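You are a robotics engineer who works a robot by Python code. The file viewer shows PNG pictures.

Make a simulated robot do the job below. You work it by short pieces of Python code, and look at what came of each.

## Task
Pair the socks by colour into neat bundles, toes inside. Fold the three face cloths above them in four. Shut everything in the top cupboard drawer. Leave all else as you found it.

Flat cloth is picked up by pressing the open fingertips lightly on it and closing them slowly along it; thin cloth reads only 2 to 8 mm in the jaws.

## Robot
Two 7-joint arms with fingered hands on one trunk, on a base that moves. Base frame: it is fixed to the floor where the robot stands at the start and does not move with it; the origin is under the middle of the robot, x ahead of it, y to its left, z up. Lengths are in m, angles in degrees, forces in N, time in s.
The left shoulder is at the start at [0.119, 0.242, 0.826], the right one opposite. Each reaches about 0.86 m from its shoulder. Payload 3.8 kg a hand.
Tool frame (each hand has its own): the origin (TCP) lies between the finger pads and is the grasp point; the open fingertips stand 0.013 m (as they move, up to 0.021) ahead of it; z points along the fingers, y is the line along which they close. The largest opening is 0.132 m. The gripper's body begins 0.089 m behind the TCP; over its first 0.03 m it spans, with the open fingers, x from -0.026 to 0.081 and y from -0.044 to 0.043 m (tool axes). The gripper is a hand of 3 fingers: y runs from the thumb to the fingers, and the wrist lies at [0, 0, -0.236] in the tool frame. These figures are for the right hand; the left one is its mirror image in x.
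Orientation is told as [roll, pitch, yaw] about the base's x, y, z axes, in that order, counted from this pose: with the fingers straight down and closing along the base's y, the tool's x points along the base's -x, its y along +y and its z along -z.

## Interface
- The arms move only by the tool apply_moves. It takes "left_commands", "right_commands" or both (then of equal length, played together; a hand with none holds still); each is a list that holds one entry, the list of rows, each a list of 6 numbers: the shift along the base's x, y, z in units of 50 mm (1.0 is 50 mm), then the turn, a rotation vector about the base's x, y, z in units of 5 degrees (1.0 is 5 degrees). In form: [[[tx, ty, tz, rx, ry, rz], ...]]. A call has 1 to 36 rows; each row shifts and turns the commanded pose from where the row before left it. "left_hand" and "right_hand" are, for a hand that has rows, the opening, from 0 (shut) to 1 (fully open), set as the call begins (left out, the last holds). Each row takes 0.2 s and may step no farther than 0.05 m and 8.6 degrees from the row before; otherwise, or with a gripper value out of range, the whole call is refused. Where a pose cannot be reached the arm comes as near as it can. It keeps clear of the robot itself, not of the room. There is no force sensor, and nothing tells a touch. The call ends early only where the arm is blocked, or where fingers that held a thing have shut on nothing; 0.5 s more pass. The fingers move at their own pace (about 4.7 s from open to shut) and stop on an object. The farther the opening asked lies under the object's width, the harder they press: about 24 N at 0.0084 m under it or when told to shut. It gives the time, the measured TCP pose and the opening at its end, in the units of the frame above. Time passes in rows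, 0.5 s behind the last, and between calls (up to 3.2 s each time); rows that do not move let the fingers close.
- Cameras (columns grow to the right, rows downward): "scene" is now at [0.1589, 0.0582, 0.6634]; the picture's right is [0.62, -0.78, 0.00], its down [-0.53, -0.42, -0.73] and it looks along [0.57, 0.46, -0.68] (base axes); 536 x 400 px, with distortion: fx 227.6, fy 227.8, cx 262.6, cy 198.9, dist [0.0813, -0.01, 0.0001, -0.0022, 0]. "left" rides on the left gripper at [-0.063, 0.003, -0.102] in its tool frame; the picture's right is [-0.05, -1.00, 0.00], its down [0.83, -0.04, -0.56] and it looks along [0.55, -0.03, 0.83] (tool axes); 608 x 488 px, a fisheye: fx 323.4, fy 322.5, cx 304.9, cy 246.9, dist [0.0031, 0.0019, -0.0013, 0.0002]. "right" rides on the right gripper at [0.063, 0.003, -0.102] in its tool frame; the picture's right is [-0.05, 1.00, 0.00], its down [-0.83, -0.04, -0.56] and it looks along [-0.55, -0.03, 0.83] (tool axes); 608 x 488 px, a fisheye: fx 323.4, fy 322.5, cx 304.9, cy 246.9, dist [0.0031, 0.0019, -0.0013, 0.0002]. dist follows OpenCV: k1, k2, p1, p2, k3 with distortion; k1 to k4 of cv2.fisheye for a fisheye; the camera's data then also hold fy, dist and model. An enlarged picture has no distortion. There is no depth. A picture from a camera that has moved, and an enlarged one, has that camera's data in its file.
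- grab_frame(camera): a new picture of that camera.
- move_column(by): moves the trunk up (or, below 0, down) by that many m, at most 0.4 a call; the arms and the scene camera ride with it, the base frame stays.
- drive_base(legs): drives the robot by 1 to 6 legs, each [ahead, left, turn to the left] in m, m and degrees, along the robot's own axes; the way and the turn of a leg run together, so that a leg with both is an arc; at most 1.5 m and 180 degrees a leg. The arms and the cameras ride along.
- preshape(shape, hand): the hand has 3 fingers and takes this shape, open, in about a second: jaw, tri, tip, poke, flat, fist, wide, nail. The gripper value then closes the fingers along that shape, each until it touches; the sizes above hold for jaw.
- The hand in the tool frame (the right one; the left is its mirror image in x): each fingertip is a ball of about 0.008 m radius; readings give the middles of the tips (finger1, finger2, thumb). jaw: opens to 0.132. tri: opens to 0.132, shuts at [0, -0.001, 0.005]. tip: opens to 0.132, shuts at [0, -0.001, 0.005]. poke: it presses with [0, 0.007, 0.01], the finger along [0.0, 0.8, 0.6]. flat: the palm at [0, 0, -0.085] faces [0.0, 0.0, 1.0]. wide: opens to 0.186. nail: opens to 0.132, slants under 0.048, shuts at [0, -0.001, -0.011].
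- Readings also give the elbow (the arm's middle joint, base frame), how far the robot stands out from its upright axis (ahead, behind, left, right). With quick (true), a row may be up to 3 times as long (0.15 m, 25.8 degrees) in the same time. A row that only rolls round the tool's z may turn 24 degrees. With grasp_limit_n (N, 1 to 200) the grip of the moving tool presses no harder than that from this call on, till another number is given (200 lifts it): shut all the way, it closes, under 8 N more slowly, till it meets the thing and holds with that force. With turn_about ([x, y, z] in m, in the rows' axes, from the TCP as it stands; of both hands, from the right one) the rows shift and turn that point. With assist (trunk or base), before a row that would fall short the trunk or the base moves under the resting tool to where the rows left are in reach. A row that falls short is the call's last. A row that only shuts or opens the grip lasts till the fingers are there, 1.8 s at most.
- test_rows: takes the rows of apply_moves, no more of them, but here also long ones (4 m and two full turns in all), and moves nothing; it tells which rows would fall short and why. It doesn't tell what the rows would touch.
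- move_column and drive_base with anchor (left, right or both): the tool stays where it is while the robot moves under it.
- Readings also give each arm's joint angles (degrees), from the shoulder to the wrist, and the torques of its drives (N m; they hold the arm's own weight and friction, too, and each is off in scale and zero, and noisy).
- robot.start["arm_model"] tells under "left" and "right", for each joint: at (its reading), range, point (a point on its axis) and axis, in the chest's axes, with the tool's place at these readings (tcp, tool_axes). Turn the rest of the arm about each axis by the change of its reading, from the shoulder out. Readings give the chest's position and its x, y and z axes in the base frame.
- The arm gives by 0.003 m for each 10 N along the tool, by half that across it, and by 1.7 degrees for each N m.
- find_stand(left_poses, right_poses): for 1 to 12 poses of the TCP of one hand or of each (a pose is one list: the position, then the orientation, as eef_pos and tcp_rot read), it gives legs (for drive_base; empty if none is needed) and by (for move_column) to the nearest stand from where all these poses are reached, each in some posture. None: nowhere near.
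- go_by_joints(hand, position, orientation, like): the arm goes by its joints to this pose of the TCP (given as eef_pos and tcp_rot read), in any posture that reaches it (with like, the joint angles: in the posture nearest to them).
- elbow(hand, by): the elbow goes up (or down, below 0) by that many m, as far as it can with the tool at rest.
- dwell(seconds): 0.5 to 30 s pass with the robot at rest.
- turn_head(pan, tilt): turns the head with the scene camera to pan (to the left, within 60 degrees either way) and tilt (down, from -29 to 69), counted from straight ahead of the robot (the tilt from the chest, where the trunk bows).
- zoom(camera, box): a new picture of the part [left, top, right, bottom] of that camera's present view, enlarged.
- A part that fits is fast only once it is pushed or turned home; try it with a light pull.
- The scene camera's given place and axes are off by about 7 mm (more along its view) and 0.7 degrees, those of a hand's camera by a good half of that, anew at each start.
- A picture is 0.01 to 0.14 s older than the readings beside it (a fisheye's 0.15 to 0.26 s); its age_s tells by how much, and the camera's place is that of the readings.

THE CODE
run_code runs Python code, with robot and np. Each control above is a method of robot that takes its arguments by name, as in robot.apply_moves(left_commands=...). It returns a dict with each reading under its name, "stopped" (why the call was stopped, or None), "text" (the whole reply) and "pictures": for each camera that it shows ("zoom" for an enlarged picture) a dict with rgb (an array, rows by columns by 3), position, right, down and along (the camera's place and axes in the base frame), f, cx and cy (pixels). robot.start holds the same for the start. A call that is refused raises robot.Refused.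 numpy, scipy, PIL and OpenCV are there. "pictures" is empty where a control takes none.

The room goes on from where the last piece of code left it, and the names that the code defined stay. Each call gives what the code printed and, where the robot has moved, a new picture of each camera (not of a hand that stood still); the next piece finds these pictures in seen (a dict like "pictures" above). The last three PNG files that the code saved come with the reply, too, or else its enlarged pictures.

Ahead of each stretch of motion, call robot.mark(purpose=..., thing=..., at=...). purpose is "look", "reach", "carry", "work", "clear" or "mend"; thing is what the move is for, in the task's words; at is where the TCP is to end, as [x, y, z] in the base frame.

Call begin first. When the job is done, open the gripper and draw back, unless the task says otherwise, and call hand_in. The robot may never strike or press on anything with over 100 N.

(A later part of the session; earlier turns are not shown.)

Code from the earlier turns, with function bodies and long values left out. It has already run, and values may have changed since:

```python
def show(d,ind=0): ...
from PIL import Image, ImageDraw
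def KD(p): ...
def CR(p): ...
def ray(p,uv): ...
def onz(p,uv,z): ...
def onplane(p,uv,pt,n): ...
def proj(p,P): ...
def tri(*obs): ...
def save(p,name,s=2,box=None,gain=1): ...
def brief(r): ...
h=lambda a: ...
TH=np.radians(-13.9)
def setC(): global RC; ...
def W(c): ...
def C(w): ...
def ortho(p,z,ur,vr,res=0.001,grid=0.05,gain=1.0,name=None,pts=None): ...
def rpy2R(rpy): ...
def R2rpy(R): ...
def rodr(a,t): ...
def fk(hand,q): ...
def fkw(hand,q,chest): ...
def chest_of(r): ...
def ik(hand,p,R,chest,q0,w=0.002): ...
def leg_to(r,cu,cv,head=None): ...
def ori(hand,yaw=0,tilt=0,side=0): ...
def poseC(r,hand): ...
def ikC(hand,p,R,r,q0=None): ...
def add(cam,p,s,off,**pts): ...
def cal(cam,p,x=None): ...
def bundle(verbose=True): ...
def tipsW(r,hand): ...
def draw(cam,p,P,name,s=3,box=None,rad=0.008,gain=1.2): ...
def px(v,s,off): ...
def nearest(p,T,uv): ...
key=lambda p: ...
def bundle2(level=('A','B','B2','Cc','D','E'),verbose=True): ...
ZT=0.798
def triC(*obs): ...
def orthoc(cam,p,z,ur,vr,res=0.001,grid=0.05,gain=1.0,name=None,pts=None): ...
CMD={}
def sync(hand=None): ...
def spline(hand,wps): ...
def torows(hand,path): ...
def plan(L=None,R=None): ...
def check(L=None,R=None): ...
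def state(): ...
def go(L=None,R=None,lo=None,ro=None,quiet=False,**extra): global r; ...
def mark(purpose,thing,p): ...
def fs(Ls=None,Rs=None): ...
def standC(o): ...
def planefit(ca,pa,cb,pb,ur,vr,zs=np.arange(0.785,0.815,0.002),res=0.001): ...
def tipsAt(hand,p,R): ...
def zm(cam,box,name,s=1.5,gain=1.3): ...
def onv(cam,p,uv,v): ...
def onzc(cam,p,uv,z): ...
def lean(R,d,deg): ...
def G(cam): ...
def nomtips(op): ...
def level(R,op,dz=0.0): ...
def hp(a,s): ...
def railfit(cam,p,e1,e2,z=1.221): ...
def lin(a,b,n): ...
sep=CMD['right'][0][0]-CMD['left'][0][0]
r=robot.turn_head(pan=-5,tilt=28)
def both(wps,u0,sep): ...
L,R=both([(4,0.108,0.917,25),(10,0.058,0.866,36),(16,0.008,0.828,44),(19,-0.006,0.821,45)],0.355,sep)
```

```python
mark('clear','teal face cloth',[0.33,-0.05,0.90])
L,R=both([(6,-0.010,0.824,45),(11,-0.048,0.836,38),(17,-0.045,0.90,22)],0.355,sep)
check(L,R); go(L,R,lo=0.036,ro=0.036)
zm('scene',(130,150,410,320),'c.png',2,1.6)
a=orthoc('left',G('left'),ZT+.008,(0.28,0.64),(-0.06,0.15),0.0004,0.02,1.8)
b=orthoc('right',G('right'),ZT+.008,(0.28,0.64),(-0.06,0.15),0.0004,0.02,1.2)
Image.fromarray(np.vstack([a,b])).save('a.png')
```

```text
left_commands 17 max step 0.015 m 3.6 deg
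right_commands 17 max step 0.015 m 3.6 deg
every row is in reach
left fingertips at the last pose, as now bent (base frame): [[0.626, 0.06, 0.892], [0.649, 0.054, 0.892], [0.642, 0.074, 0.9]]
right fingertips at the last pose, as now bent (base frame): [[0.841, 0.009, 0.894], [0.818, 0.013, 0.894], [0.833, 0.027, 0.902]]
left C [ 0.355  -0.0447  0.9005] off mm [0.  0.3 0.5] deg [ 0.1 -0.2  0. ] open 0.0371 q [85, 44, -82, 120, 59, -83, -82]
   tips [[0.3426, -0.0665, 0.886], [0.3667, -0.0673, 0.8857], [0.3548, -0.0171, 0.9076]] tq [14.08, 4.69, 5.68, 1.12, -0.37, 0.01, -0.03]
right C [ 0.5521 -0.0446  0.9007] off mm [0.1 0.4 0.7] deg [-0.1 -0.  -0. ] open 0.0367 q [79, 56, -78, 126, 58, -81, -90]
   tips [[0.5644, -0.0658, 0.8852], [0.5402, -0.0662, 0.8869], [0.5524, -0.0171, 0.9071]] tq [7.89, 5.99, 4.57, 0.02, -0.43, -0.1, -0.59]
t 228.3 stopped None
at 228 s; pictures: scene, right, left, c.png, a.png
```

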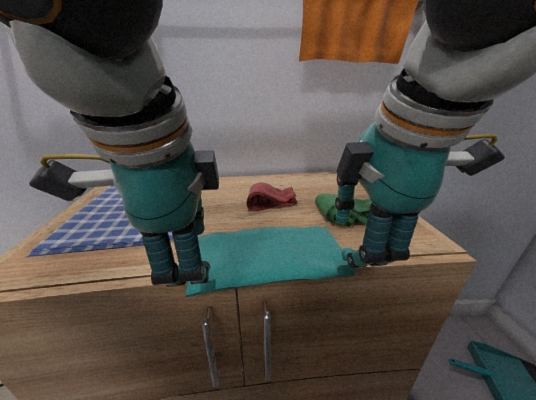

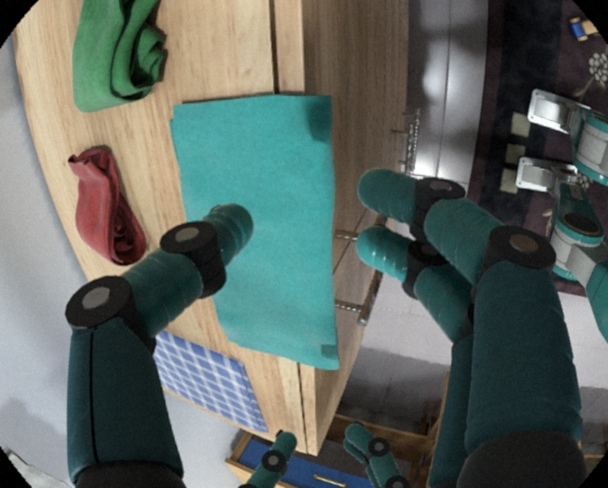

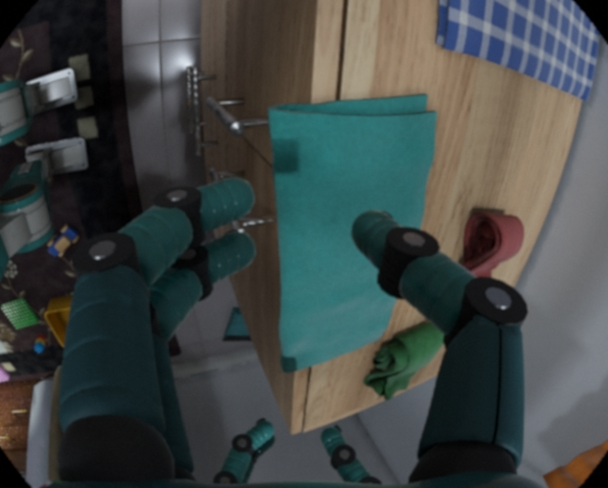

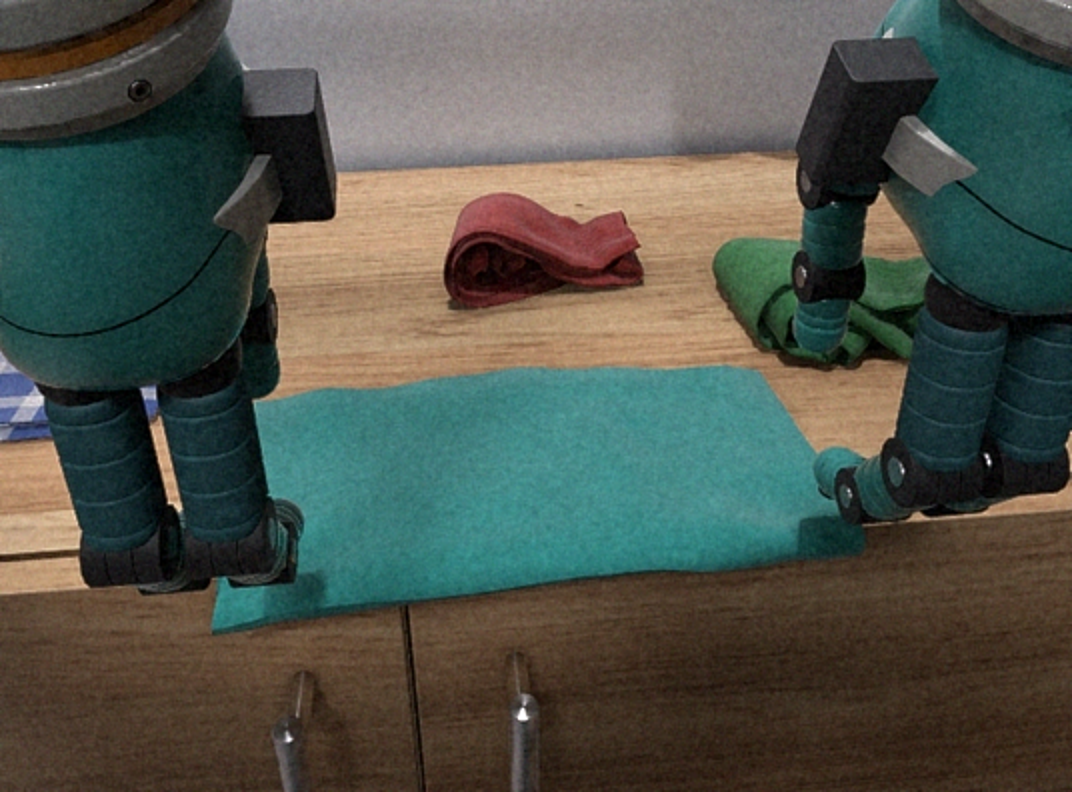

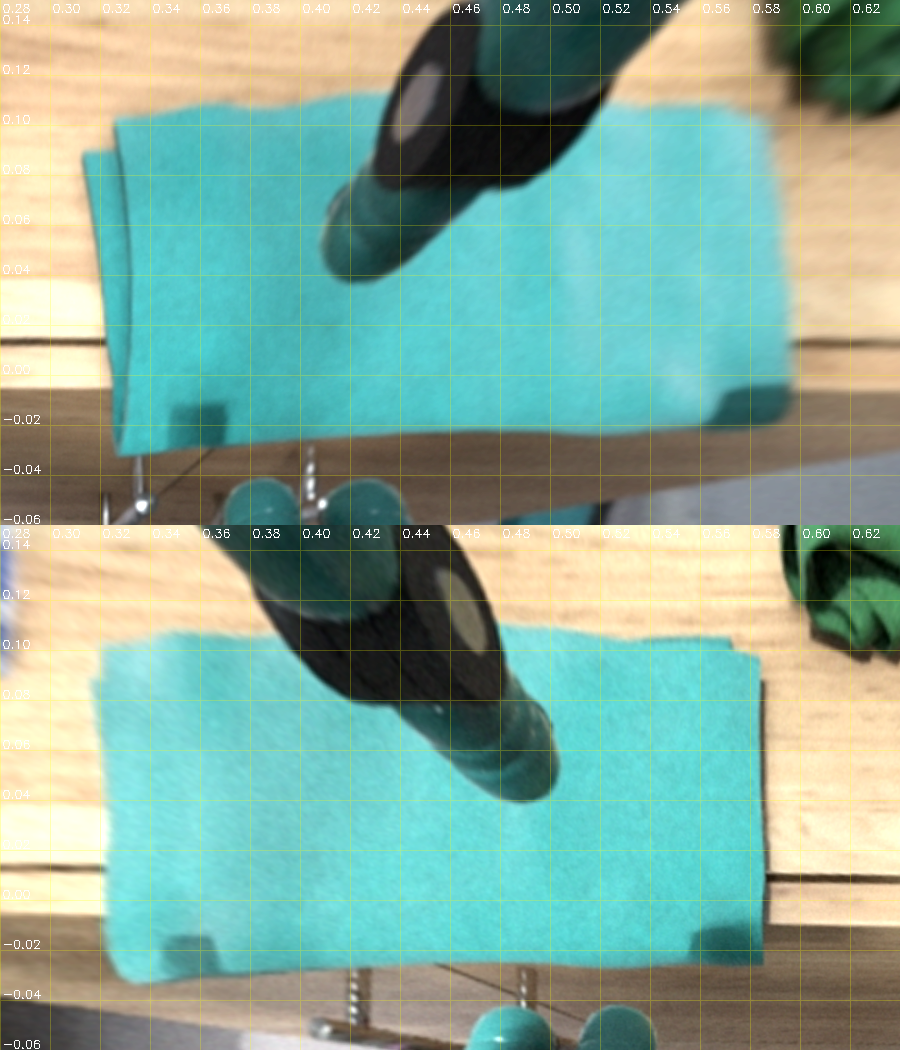

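```python
mark('reach','left end of the teal face cloth',[0.345,0.04,0.817])
RR=ori('right',3,2,-2)
L=[(13,[0.17,-0.03,0.92],ori('left',-80,15,10))]; R=[(8,[0.46,0.0,0.895],ori('right',45,12,-2)),(16,[0.345,0.04,0.85],RR)]
check(L,R); go(L,R,ro=0.026)
tr=tipsAt('right',[0.345,0.04,0.817],RR)
orthoc('right',G('right'),ZT+.006,(0.28,0.46),(-0.04,0.13),0.0003,0.02,1.2,'a.png',pts=tr)
```

```text
left_commands 16 max step 0.021 m 1.9 deg
right_commands 16 max step 0.022 m 7.7 deg
every row is in reach
left fingertips at the last pose, as now bent (base frame): [[0.452, 0.101, 0.907], [0.475, 0.099, 0.912], [0.465, 0.152, 0.922]]
right fingertips at the last pose, as now bent (base frame): [[0.623, 0.144, 0.845], [0.627, 0.167, 0.847], [0.678, 0.145, 0.846]]
left C [ 0.1696 -0.0306  0.9192] off mm [-0.4 -0.6 -0.8] deg [-0.1  0.2 -0.3] open 0.0371 q [75, 81, -76, 121, 80, -60, -110]
   tips [[0.1632, -0.0555, 0.9059], [0.1867, -0.0529, 0.9107], [0.1647, -0.0025, 0.9219]] tq [11.21, 5.95, 5.78, 0.58, -0.05, 0.21, 0.01]
right C [0.345  0.0401 0.8505] off mm [-0.   0.1  0.5] deg [-0.1  0.3 -0.2] open 0.0265 q [82, 10, -66, 57, 71, -85, -32]
   tips [[0.3237, 0.0275, 0.8469], [0.323, 0.0508, 0.846], [0.3668, 0.0416, 0.8461]] tq [11.14, 4.5, 3.87, 1.39, -0.16, 0.05, -0.46]
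t 231.9 stopped None
at 232 s; pictures: scene, right, left, a.png
```

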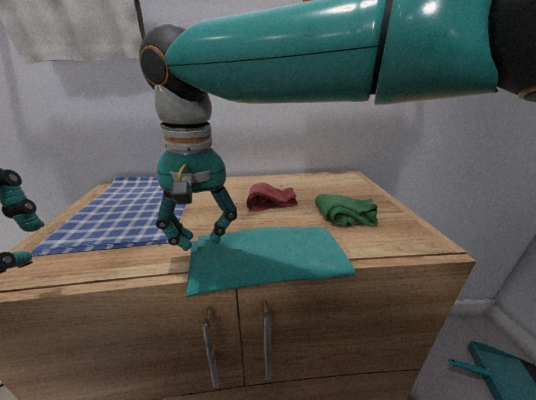

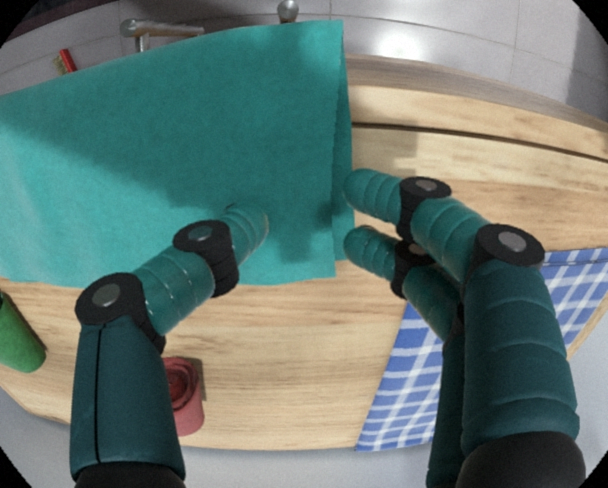

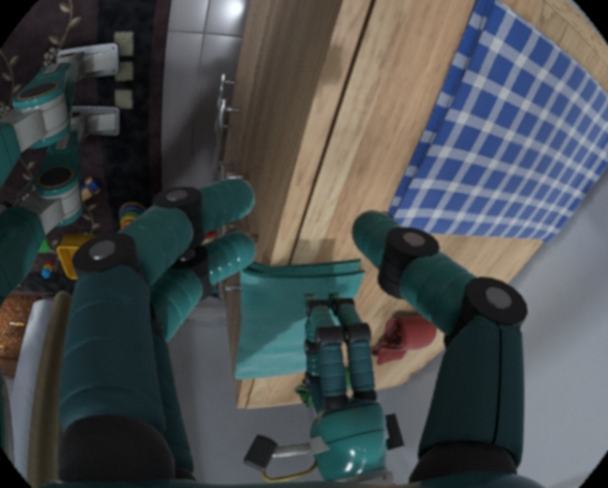

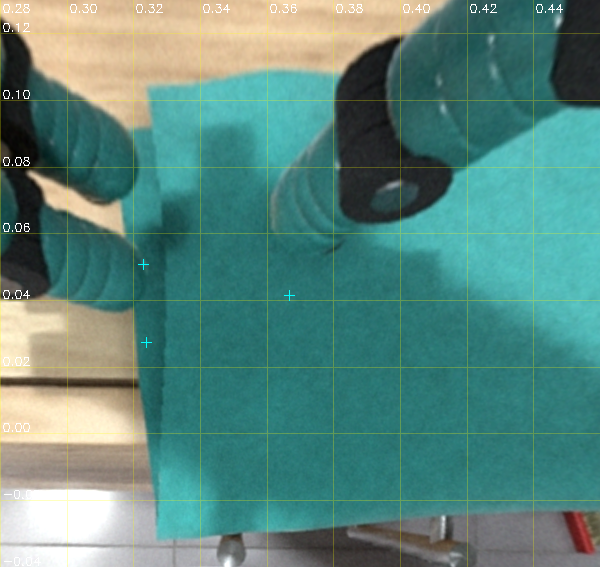

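```python
RR=ori('right',3,0,1); pR=np.array([0.348,0.040,0.8148])
go(R=[(4,pR+[0,0,0.010],RR),(6,pR,RR)])
mark('work','fold the teal face cloth in four',[0.545,0.04,0.83])
go(R=[(5,pR+[0.012,0,0.0005],None),(7,None,None)],ro=0,grasp_limit_n=200,quiet=True); print(r['right_fingertips'])
go(R=[(6,[0.378,0.04,0.862],ori('right',2,0,-4))])
zm('scene',(150,170,370,310),'b.png',2,1.6); zm('left',(200,220,420,440),'c.png',1.3,2); zm('right',(170,0,450,320),'a.png',1.3,1.2)
```

```text
left C [ 0.1698 -0.0304  0.9191] off mm [-0.2 -0.4 -0.9] deg [-0.1  0.2 -0.2] open 0.0371 q [75, 81, -76, 120, 80, -60, -110]
   tips [[0.1634, -0.0553, 0.9058], [0.1869, -0.0527, 0.9106], [0.1649, -0.0024, 0.9218]] tq [11.54, 6.09, 6.01, 0.44, 0.0, 0.11, -0.06]
right C [0.3479 0.0404 0.8179] off mm [-0.1  0.4  3.1] deg [-0.2 -0.  -0.1] open 0.0269 q [82, 5, -67, 47, 71, -84, -36]
   tips [[0.3269, 0.0276, 0.8136], [0.3262, 0.0508, 0.8118], [0.3699, 0.0417, 0.8147]] tq [8.68, 3.8, 2.71, 0.56, 0.07, 0.24, -0.5]
t 233.6 stopped None
[[0.0119, 0.0069, 0.0044], [-0.0122, 0.008, 0.0049], [0.001, -0.0117, 0.0046]]
left C [ 0.1696 -0.0298  0.92  ] off mm [-0.4  0.2  0. ] deg [-0.1  0.2 -0.3] open 0.0371 q [76, 81, -76, 121, 80, -60, -110]
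   tips [[0.1632, -0.0547, 0.9067], [0.1867, -0.0522, 0.9115], [0.1648, -0.0018, 0.9227]] tq [10.84, 5.89, 5.71, 0.52, -0.12, 0.21, -0.01]
right C [0.3778 0.0403 0.8621] off mm [-0.2  0.3  0.1] deg [-0.2  0.2  0. ] open 0.0004 q [81, 17, -64, 64, 74, -86, -32]
   tips [[0.3714, 0.0279, 0.8569], [0.3704, 0.052, 0.8573], [0.3873, 0.0405, 0.8573]] tq [10.87, 5.3, 4.07, 0.83, 0.06, -0.07, -0.47]
t 237.1 stopped None
at 237 s; pictures: scene, right, b.png, c.png, a.png
```

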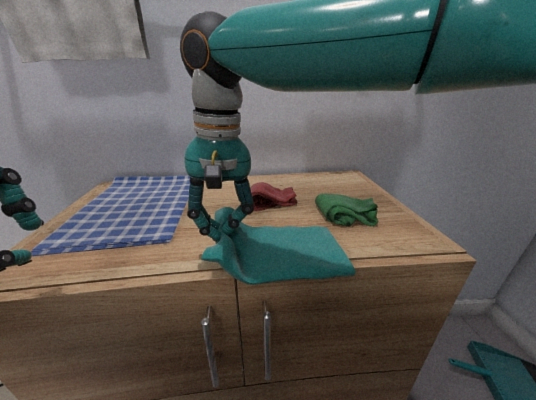

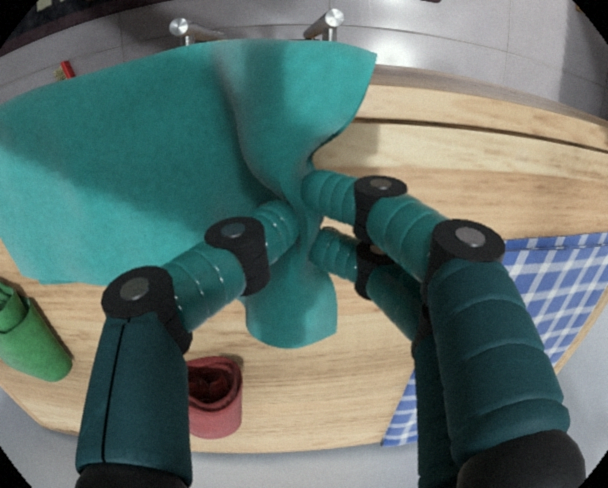

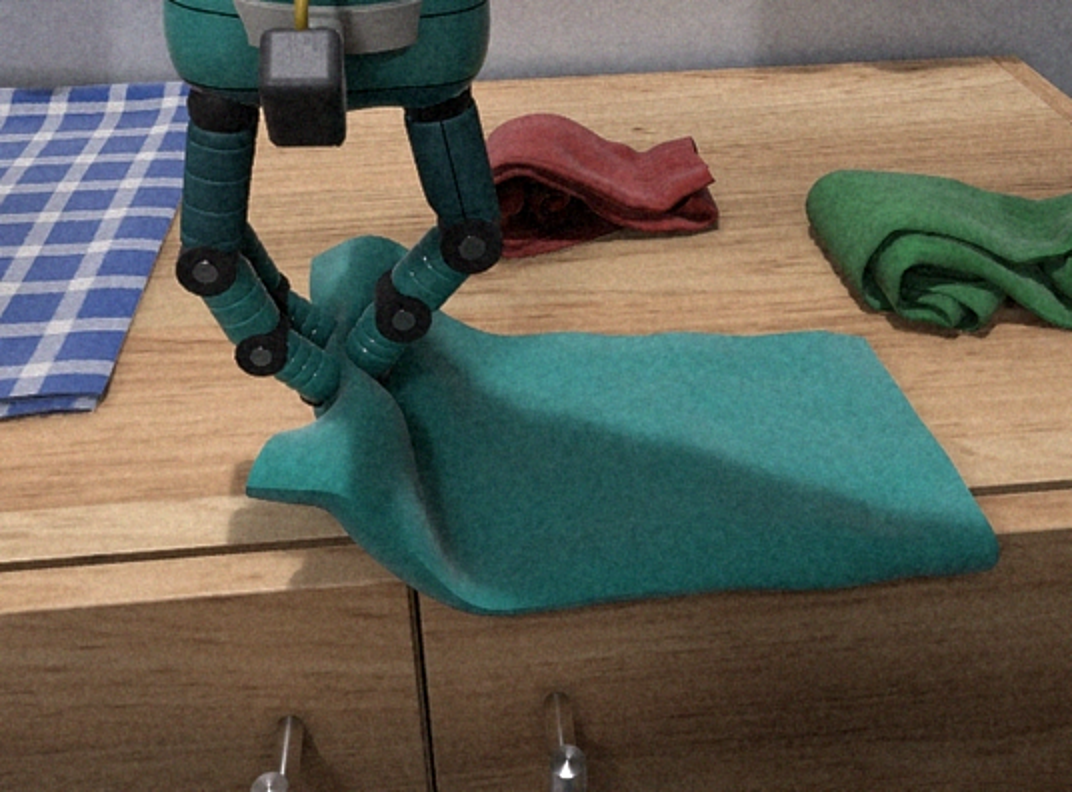

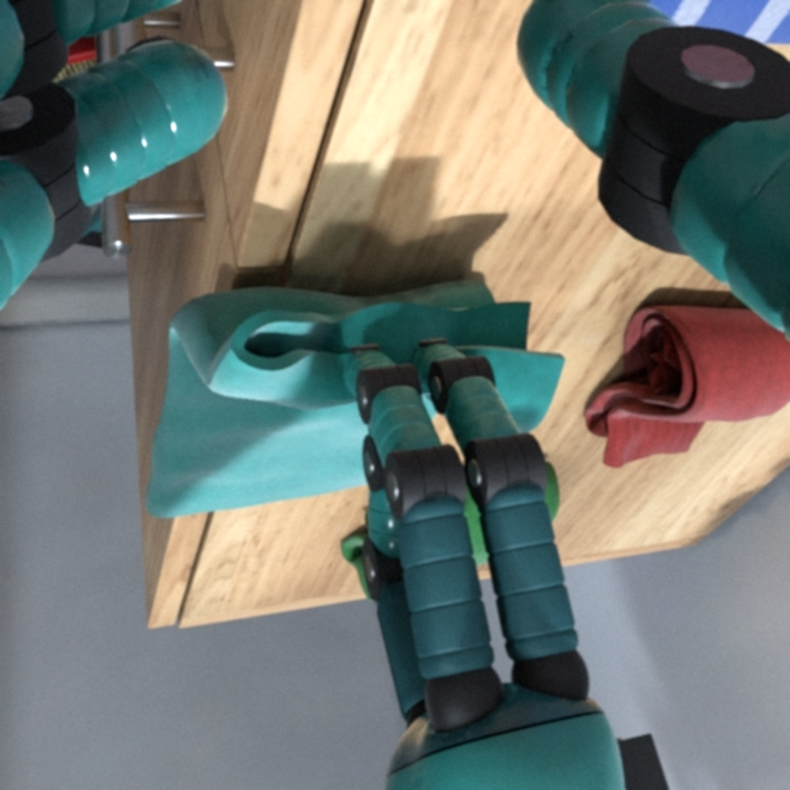

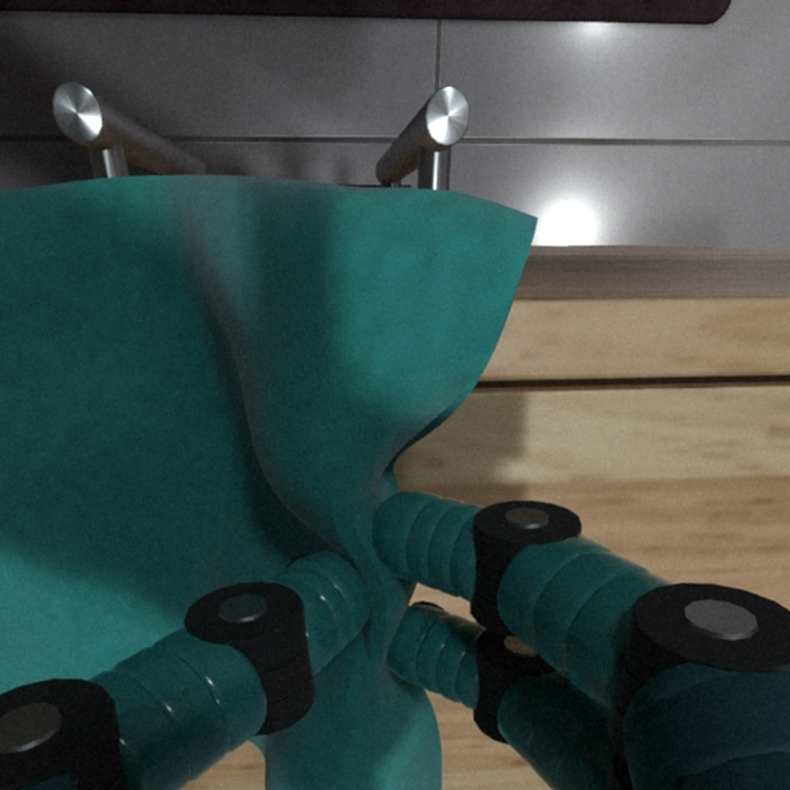

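```python
Rw=[(5,[0.425,0.04,0.895],ori('right',1,0,-18)),(10,[0.485,0.04,0.888],ori('right',0,0,-34)),(16,[0.540,0.041,0.842],ori('right',0,0,-50))]
check(R=Rw); go(R=Rw)
zm('scene',(200,170,420,310),'b.png',2,1.6); zm('left',(200,240,420,460),'c.png',1.3,2); zm('right',(170,0,450,320),'a.png',1.3,1.2)
```

```text
right_commands 16 max step 0.016 m 3.7 deg
every row is in reach
right fingertips at the last pose, as now bent (base frame): [[0.829, 0.095, 0.844], [0.835, 0.118, 0.845], [0.843, 0.104, 0.833]]
left C [ 0.1698 -0.0299  0.9197] off mm [-0.2  0.1 -0.3] deg [-0.1  0.2 -0.3] open 0.0371 q [75, 81, -76, 121, 80, -60, -110]
   tips [[0.1633, -0.0548, 0.9064], [0.1869, -0.0523, 0.9112], [0.1649, -0.0019, 0.9224]] tq [11.43, 6.71, 5.7, 0.57, -0.11, 0.23, 0.0]
right C [0.54   0.0417 0.8425] off mm [-0.   0.7  0.5] deg [-0.   0.  -0.2] open 0.0004 q [47, 43, -37, 75, 103, -69, -72]
   tips [[0.5313, 0.0302, 0.8443], [0.531, 0.0535, 0.8454], [0.5437, 0.0424, 0.8334]] tq [8.64, 8.08, 4.39, 2.77, 0.68, 0.06, -0.49]
t 240.6 stopped None
at 241 s; pictures: scene, right, b.png, c.png, a.png
```

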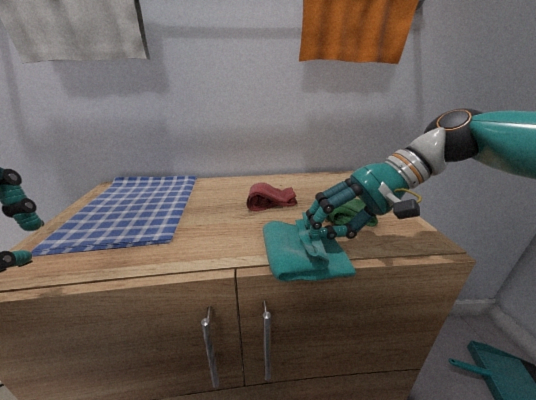

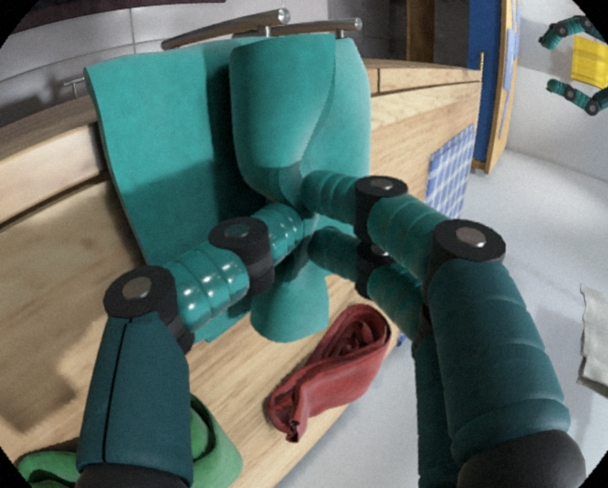

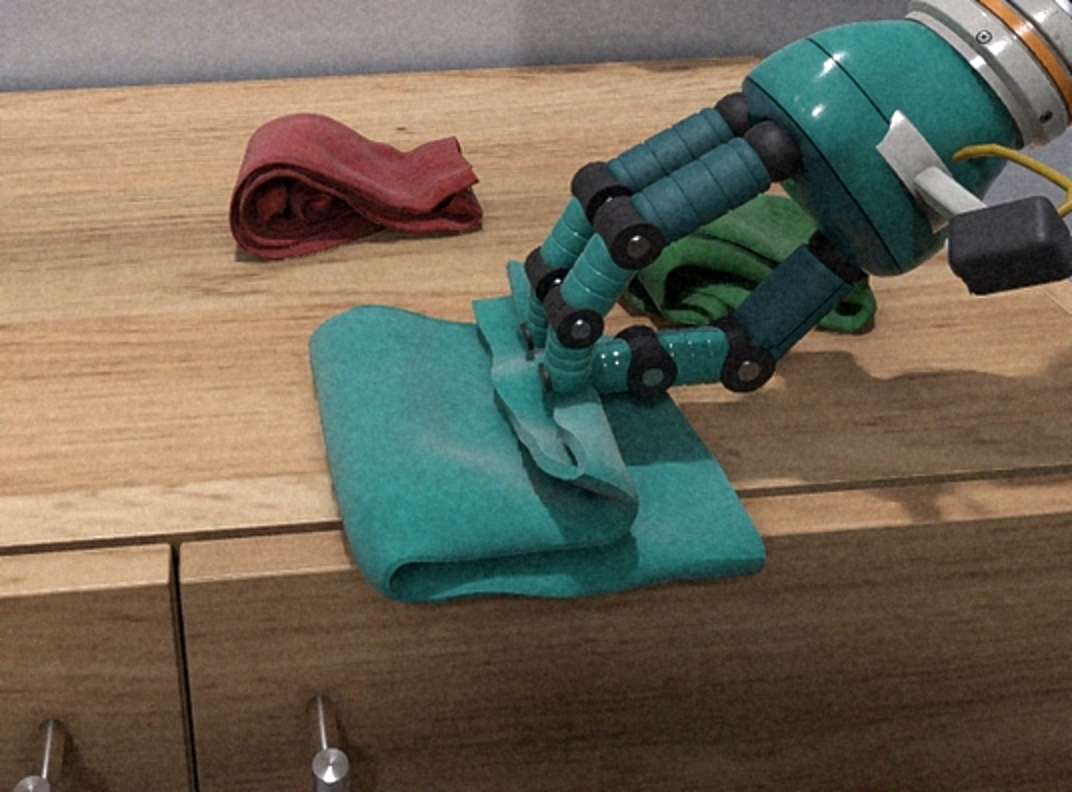

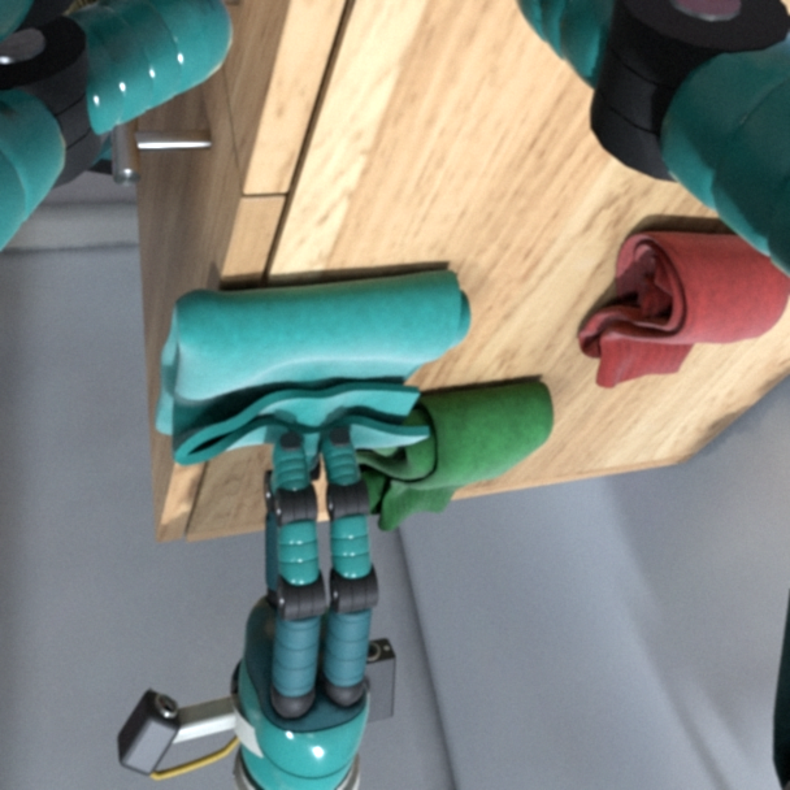

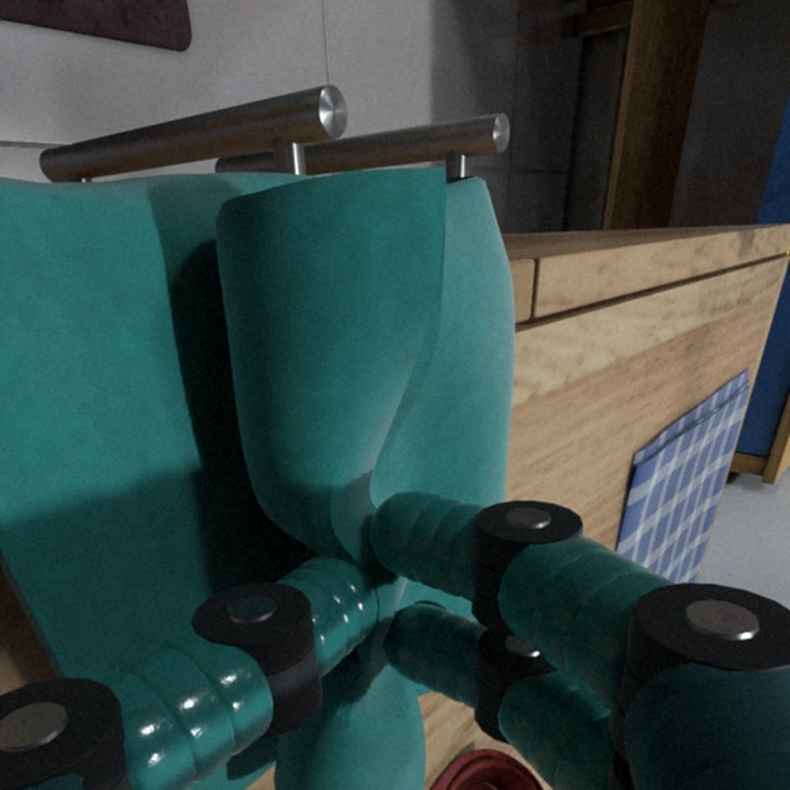

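```python
print(onzc('scene',G('scene'),[(279,277),(356,274),(264,232)],0.808))
mark('clear','teal face cloth',[0.64,0.03,0.88])
Rw=[(4,[0.546,0.041,0.843],ori('right',0,0,-34)),(8,[0.560,0.041,0.836],ori('right',0,0,-12)),(14,[0.612,0.041,0.832],ori('right',0,0,0)),(19,[0.635,0.035,0.89],ori('right',0,3,-8))]
check(R=Rw); go(R=Rw,ro=0.04)
zm('scene',(220,190,400,310),'b.png',2,1.6); zm('left',(200,260,400,440),'c.png',1.3,2); orthoc('right',G('right'),ZT+.014,(0.42,0.64),(-0.05,0.15),0.0003,0.02,1.2,'a.png')
```

```text
[[ 0.4629 -0.0201  0.808 ]
 [ 0.5807 -0.0259  0.808 ]
 [ 0.4517  0.0964  0.808 ]]
right_commands 19 max step 0.018 m 6.3 deg
every row is in reach
right fingertips at the last pose, as now bent (base frame): [[0.92, 0.066, 0.885], [0.925, 0.09, 0.888], [0.939, 0.074, 0.887]]
left C [ 0.1696 -0.0299  0.9196] off mm [-0.4  0.1 -0.4] deg [-0.1  0.2 -0.2] open 0.0371 q [75, 81, -76, 121, 80, -60, -110]
   tips [[0.1632, -0.0549, 0.9063], [0.1867, -0.0523, 0.9111], [0.1646, -0.0019, 0.9223]] tq [11.5, 6.06, 5.7, 0.72, -0.1, 0.18, 0.01]
right C [0.6348 0.0353 0.8902] off mm [-0.2  0.3  0.2] deg [-0.3 -0.1  0.1] open 0.0406 q [64, 56, -53, 92, 80, -85, -44]
   tips [[0.6062, 0.0231, 0.8889], [0.6063, 0.0478, 0.8894], [0.6628, 0.0358, 0.8818]] tq [9.44, 8.27, 4.65, 0.77, 0.14, 0.01, -0.67]
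t 244.9 stopped None
at 245 s; pictures: scene, right, b.png, c.png, a.png
```

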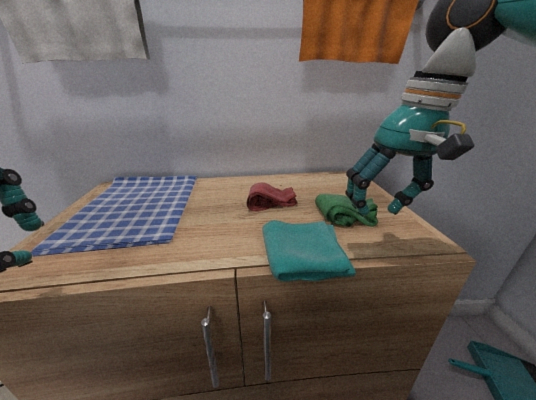

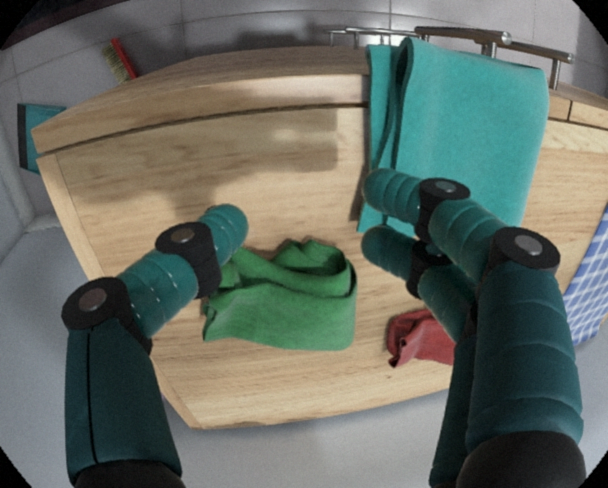

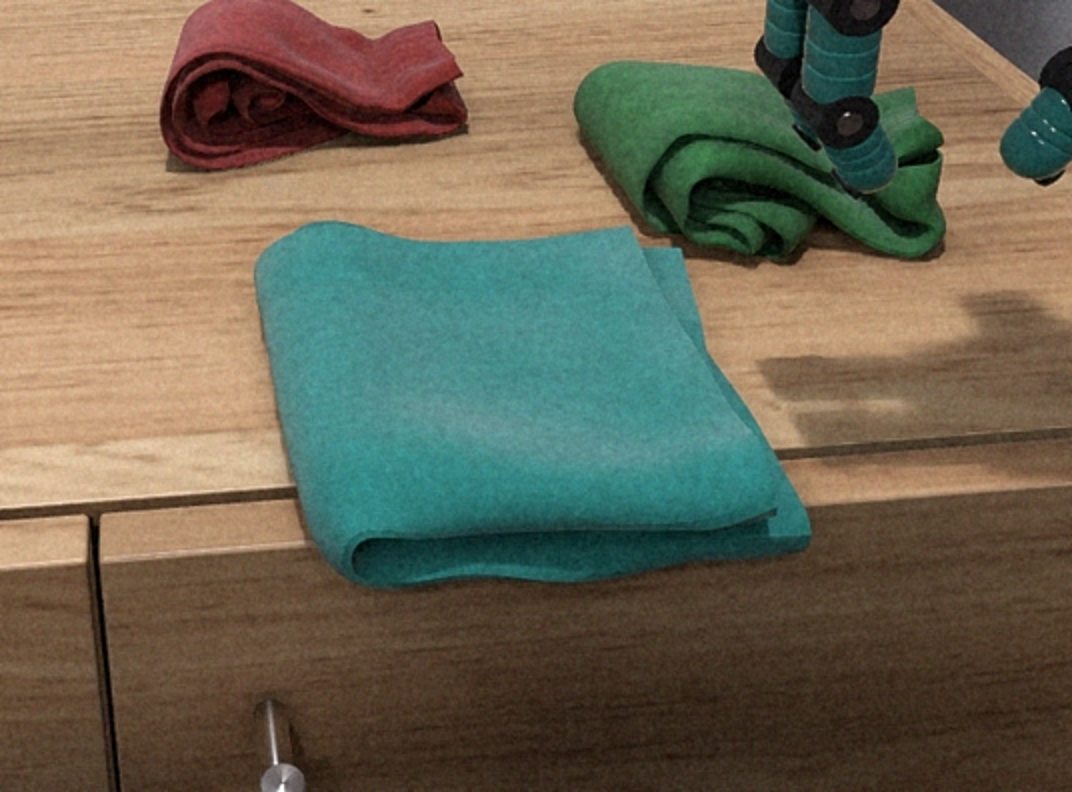

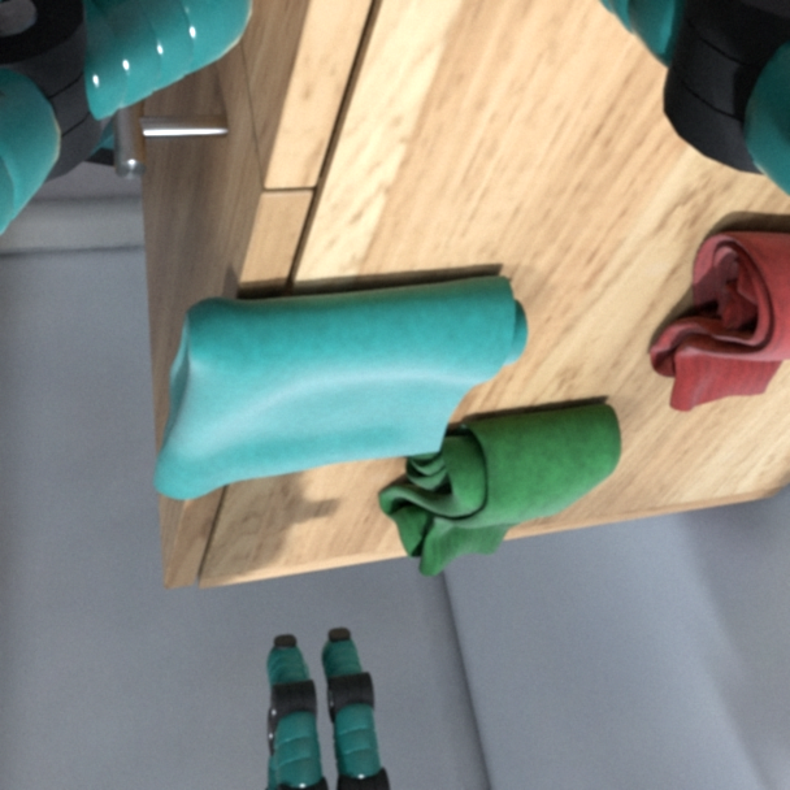

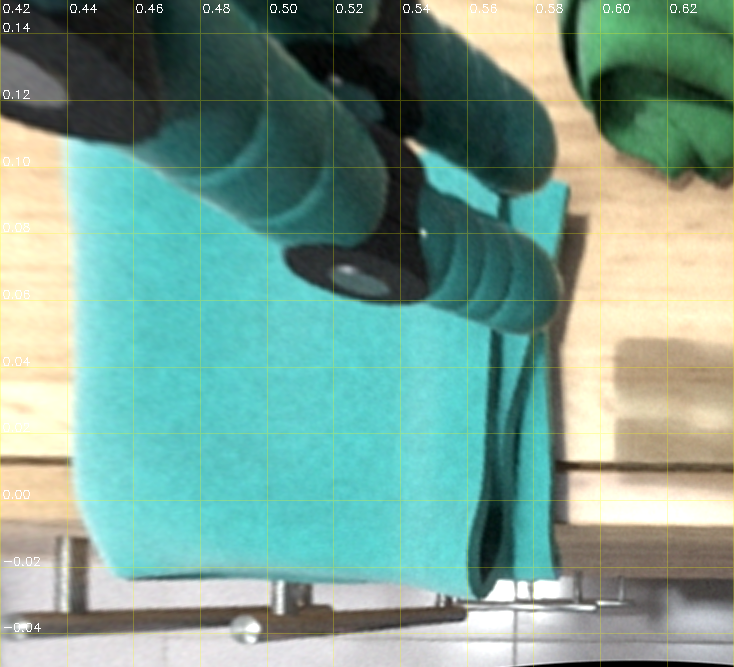

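```python
def chestAt(cu,cv,dh=0):
    cp,cR=chest_of(r); x,y,hd=r['robot x, y, heading']; Rz=rodr([0,0,1],np.radians(90+np.degrees(TH)+dh-hd))
    return W([cu,cv,0])+Rz@(cp-np.array([x,y,0])),Rz@cR
for cu,dh in ((0.46,-8),(0.46,-14),(0.51,-6),(0.51,-10)):
  for tl,sd in ((30,15),(33,20),(38,15)):
    ch_=chestAt(cu,-0.303,dh)
    Rl=rodr([1,0,0],np.radians(tl))@ori('left',-90,0,sd); Rr=ori('right',90,tl,0)
    a=ik('left',W([0.597,0.358,1.222]),RC@Rl,ch_,[110,20,-60,50,70,-90,-120]); b=ik('right',W([0.795,0.356,1.222]),RC@Rr,ch_,[110,30,-60,50,70,-90,-130])
    print(cu,dh,tl,sd,a[0].round(),round(a[1],4),b[0].round(),round(b[1],4))
```

```text
0.46 -8 30 15 [ 116.   15.  -55.   28.   74.  -81. -138.] 0.0 [ 106.   44.  -55.   41.   76.  -87. -169.] 0.0
0.46 -8 33 20 [ 111.   22.  -54.   44.   73.  -78. -133.] 0.0 [ 104.   47.  -55.   48.   76.  -85. -165.] 0.0
0.46 -8 38 15 [ 111.   22.  -58.   49.   67.  -78. -127.] 0.0 [ 101.   51.  -54.   58.   75.  -80. -160.] 0.0
0.46 -14 30 15 [ 111.   27.  -56.   46.   72.  -85. -129.] 0.0 [ 113.   36.  -71.   32.   90.  -80. -171.] 0.0077
0.46 -14 33 20 [ 106.   32.  -54.   56.   71.  -81. -126.] 0.0 [ 112.   37.  -70.   34.   89.  -78. -171.] 0.0012
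0.46 -14 38 15 [ 108.   32.  -57.   60.   66.  -82. -121.] 0.0 [ 105.   40.  -55.   47.   75.  -78. -166.] 0.0
0.51 -6 30 15 [ 112.   23.  -54.   42.   74.  -83. -135.] 0.0 [ 106.   45.  -56.   49.   76.  -88. -160.] 0.0
0.51 -6 33 20 [ 108.   28.  -52.   52.   73.  -79. -133.] 0.0 [ 104.   48.  -56.   56.   75.  -86. -156.] 0.0
0.51 -6 38 15 [ 108.   28.  -56.   57.   68.  -79. -127.] 0.0 [ 101.   51.  -55.   64.   73.  -82. -152.] 0.0
0.51 -10 30 15 [ 109.   30.  -54.   51.   73.  -85. -131.] 0.0 [ 109.   37.  -56.   40.   76.  -87. -164.] 0.0
0.51 -10 33 20 [ 105.   34.  -52.   59.   73.  -81. -129.] 0.0 [ 106.   40.  -56.   48.   75.  -85. -160.] 0.0
0.51 -10 38 15 [ 106.   34.  -56.   64.   67.  -82. -124.] 0.0 [ 103.   45.  -56.   58.   73.  -81. -155.] 0.0
at 245 s; pictures: none, as the robot has not moved
```

```python
def legs_via(*pts):
    x,y,hd=r['robot x, y, heading']; out=[]
    for cu,cv,dh in pts:
        head=90+np.degrees(TH)+dh
        out.append(leg_to({'robot x, y, heading':[x,y,hd]},cu,cv,head)); x,y=W([cu,cv,0])[:2]; hd=head
    return out
def drive(*pts,**kw):
    global r
    r=robot.drive_base(legs=legs_via(*pts),**kw); print('base',C(r['robot x, y, heading'][:2]+[0]).round(3),round(r['robot x, y, heading'][2]-90-np.degrees(TH),1),r['stopped']); sync()
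mark('reach','orange face cloth',[0.597,0.33,1.27])
drive((0.44,-0.345,-2),(0.50,-0.308,-5))
r=robot.turn_head(pan=-10,tilt=0); sync(); state()
```

```text
base [ 0.497 -0.309  0.   ] -5.1 None
left C [0.2947 0.1494 0.9198] off mm [0. 0. 0.] deg [0. 0. 0.] open 0.0371 q [75, 81, -76, 121, 80, -60, -110]
   tips [[0.2861, 0.1252, 0.9065], [0.3097, 0.1255, 0.9113], [0.2925, 0.1777, 0.9225]] tq [11.13, 6.29, 5.79, 0.7, -0.1, 0.22, 0.0]
right C [0.7637 0.1711 0.8903] off mm [0. 0. 0.] deg [0. 0. 0.] open 0.0406 q [64, 56, -53, 93, 80, -85, -44]
   tips [[0.7341, 0.1616, 0.8891], [0.7364, 0.1861, 0.8897], [0.7916, 0.169, 0.8817]] tq [9.2, 8.3, 4.72, 0.99, 0.11, 0.05, -0.45]
t 248.6 stopped None
at 249 s; pictures: scene, right, left
```

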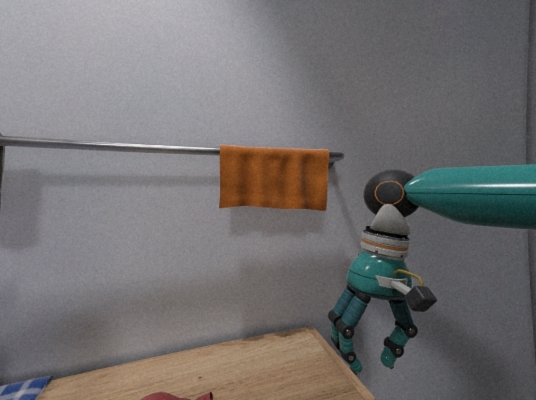

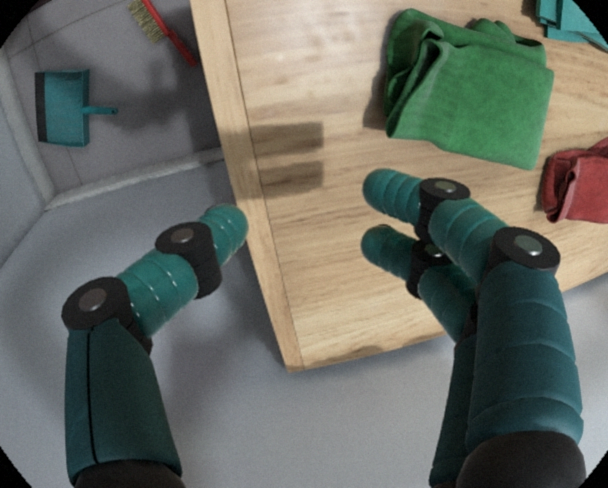

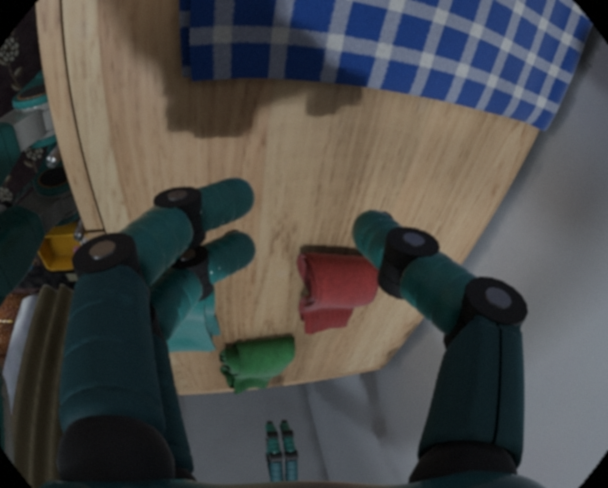

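```python
print(onv('scene',seen['scene'],[(220,146),(328,150),(219,208),(326,211)],0.353))
def railori(hand,tl,sd): return rodr([1,0,0],np.radians(tl))@ori(hand,-90 if hand=='left' else 90,0,sd)
TL=32; RLr=railori('left',TL,15); RRr=railori('right',TL,4); ax=np.array([0,np.sin(np.radians(TL)),-np.cos(np.radians(TL))])
hL=np.array([0.598,0.359,1.221])-ax*0.06; hR=np.array([0.795,0.355,1.221])-ax*0.06
L=[(10,[0.47,0.21,1.14],railori('left',24,14)),(16,[0.572,0.27,1.255],railori('left',31,15)),(21,hL,RLr)]
R=[(10,[0.78,0.21,1.13],ori('right',45,20,-2)),(16,[0.792,0.27,1.255],ori('right',80,30,2)),(21,hR,RRr)]
check(L,R); go(L,R,lo=0.045,ro=0.045)
zR=zm('right',(260,0,420,160),'a.png',1.5,1.4); zL=zm('left',(200,20,380,200),'b.png',1.5,2.0)
zS=zm('scene',(190,110,360,230),'c.png',2,1.6)
```

```text
[[0.568  0.353  1.2299]
 [0.8151 0.353  1.2309]
 [0.5631 0.353  1.1039]
 [0.8073 0.353  1.0898]]
left_commands 21 max step 0.038 m 1.7 deg
right_commands 21 max step 0.032 m 7.3 deg
every row is in reach
left fingertips at the last pose, as now bent (base frame): [[0.95, 0.353, 1.251], [0.972, 0.345, 1.256], [0.972, 0.392, 1.283]]
right fingertips at the last pose, as now bent (base frame): [[1.162, 0.293, 1.254], [1.139, 0.299, 1.252], [1.162, 0.342, 1.284]]
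left C [0.5981 0.3269 1.2717] off mm [ 0.1 -0.4 -0.2] deg [-0.1 -0.  -0.1] open 0.0449 q [121, 25, -66, 43, 86, -81, -132]
   tips [[0.5889, 0.3057, 1.2489], [0.6111, 0.3016, 1.2549], [0.5987, 0.356, 1.2855]] tq [17.35, 7.35, 3.49, 0.08, -0.29, 0.52, 0.03]
right C [0.7945 0.3233 1.2718] off mm [-0.5  0.1 -0.1] deg [ 0.1  0.1 -0.1] open 0.0449 q [108, 50, -53, 58, 72, -95, -155]
   tips [[0.8071, 0.3003, 1.2518], [0.7828, 0.3008, 1.2508], [0.7951, 0.3516, 1.2847]] tq [10.52, 5.67, 3.63, -0.18, -0.5, 0.38, -0.58]
t 253.2 stopped None
at 253 s; pictures: scene, right, left, a.png, b.png, c.png
```

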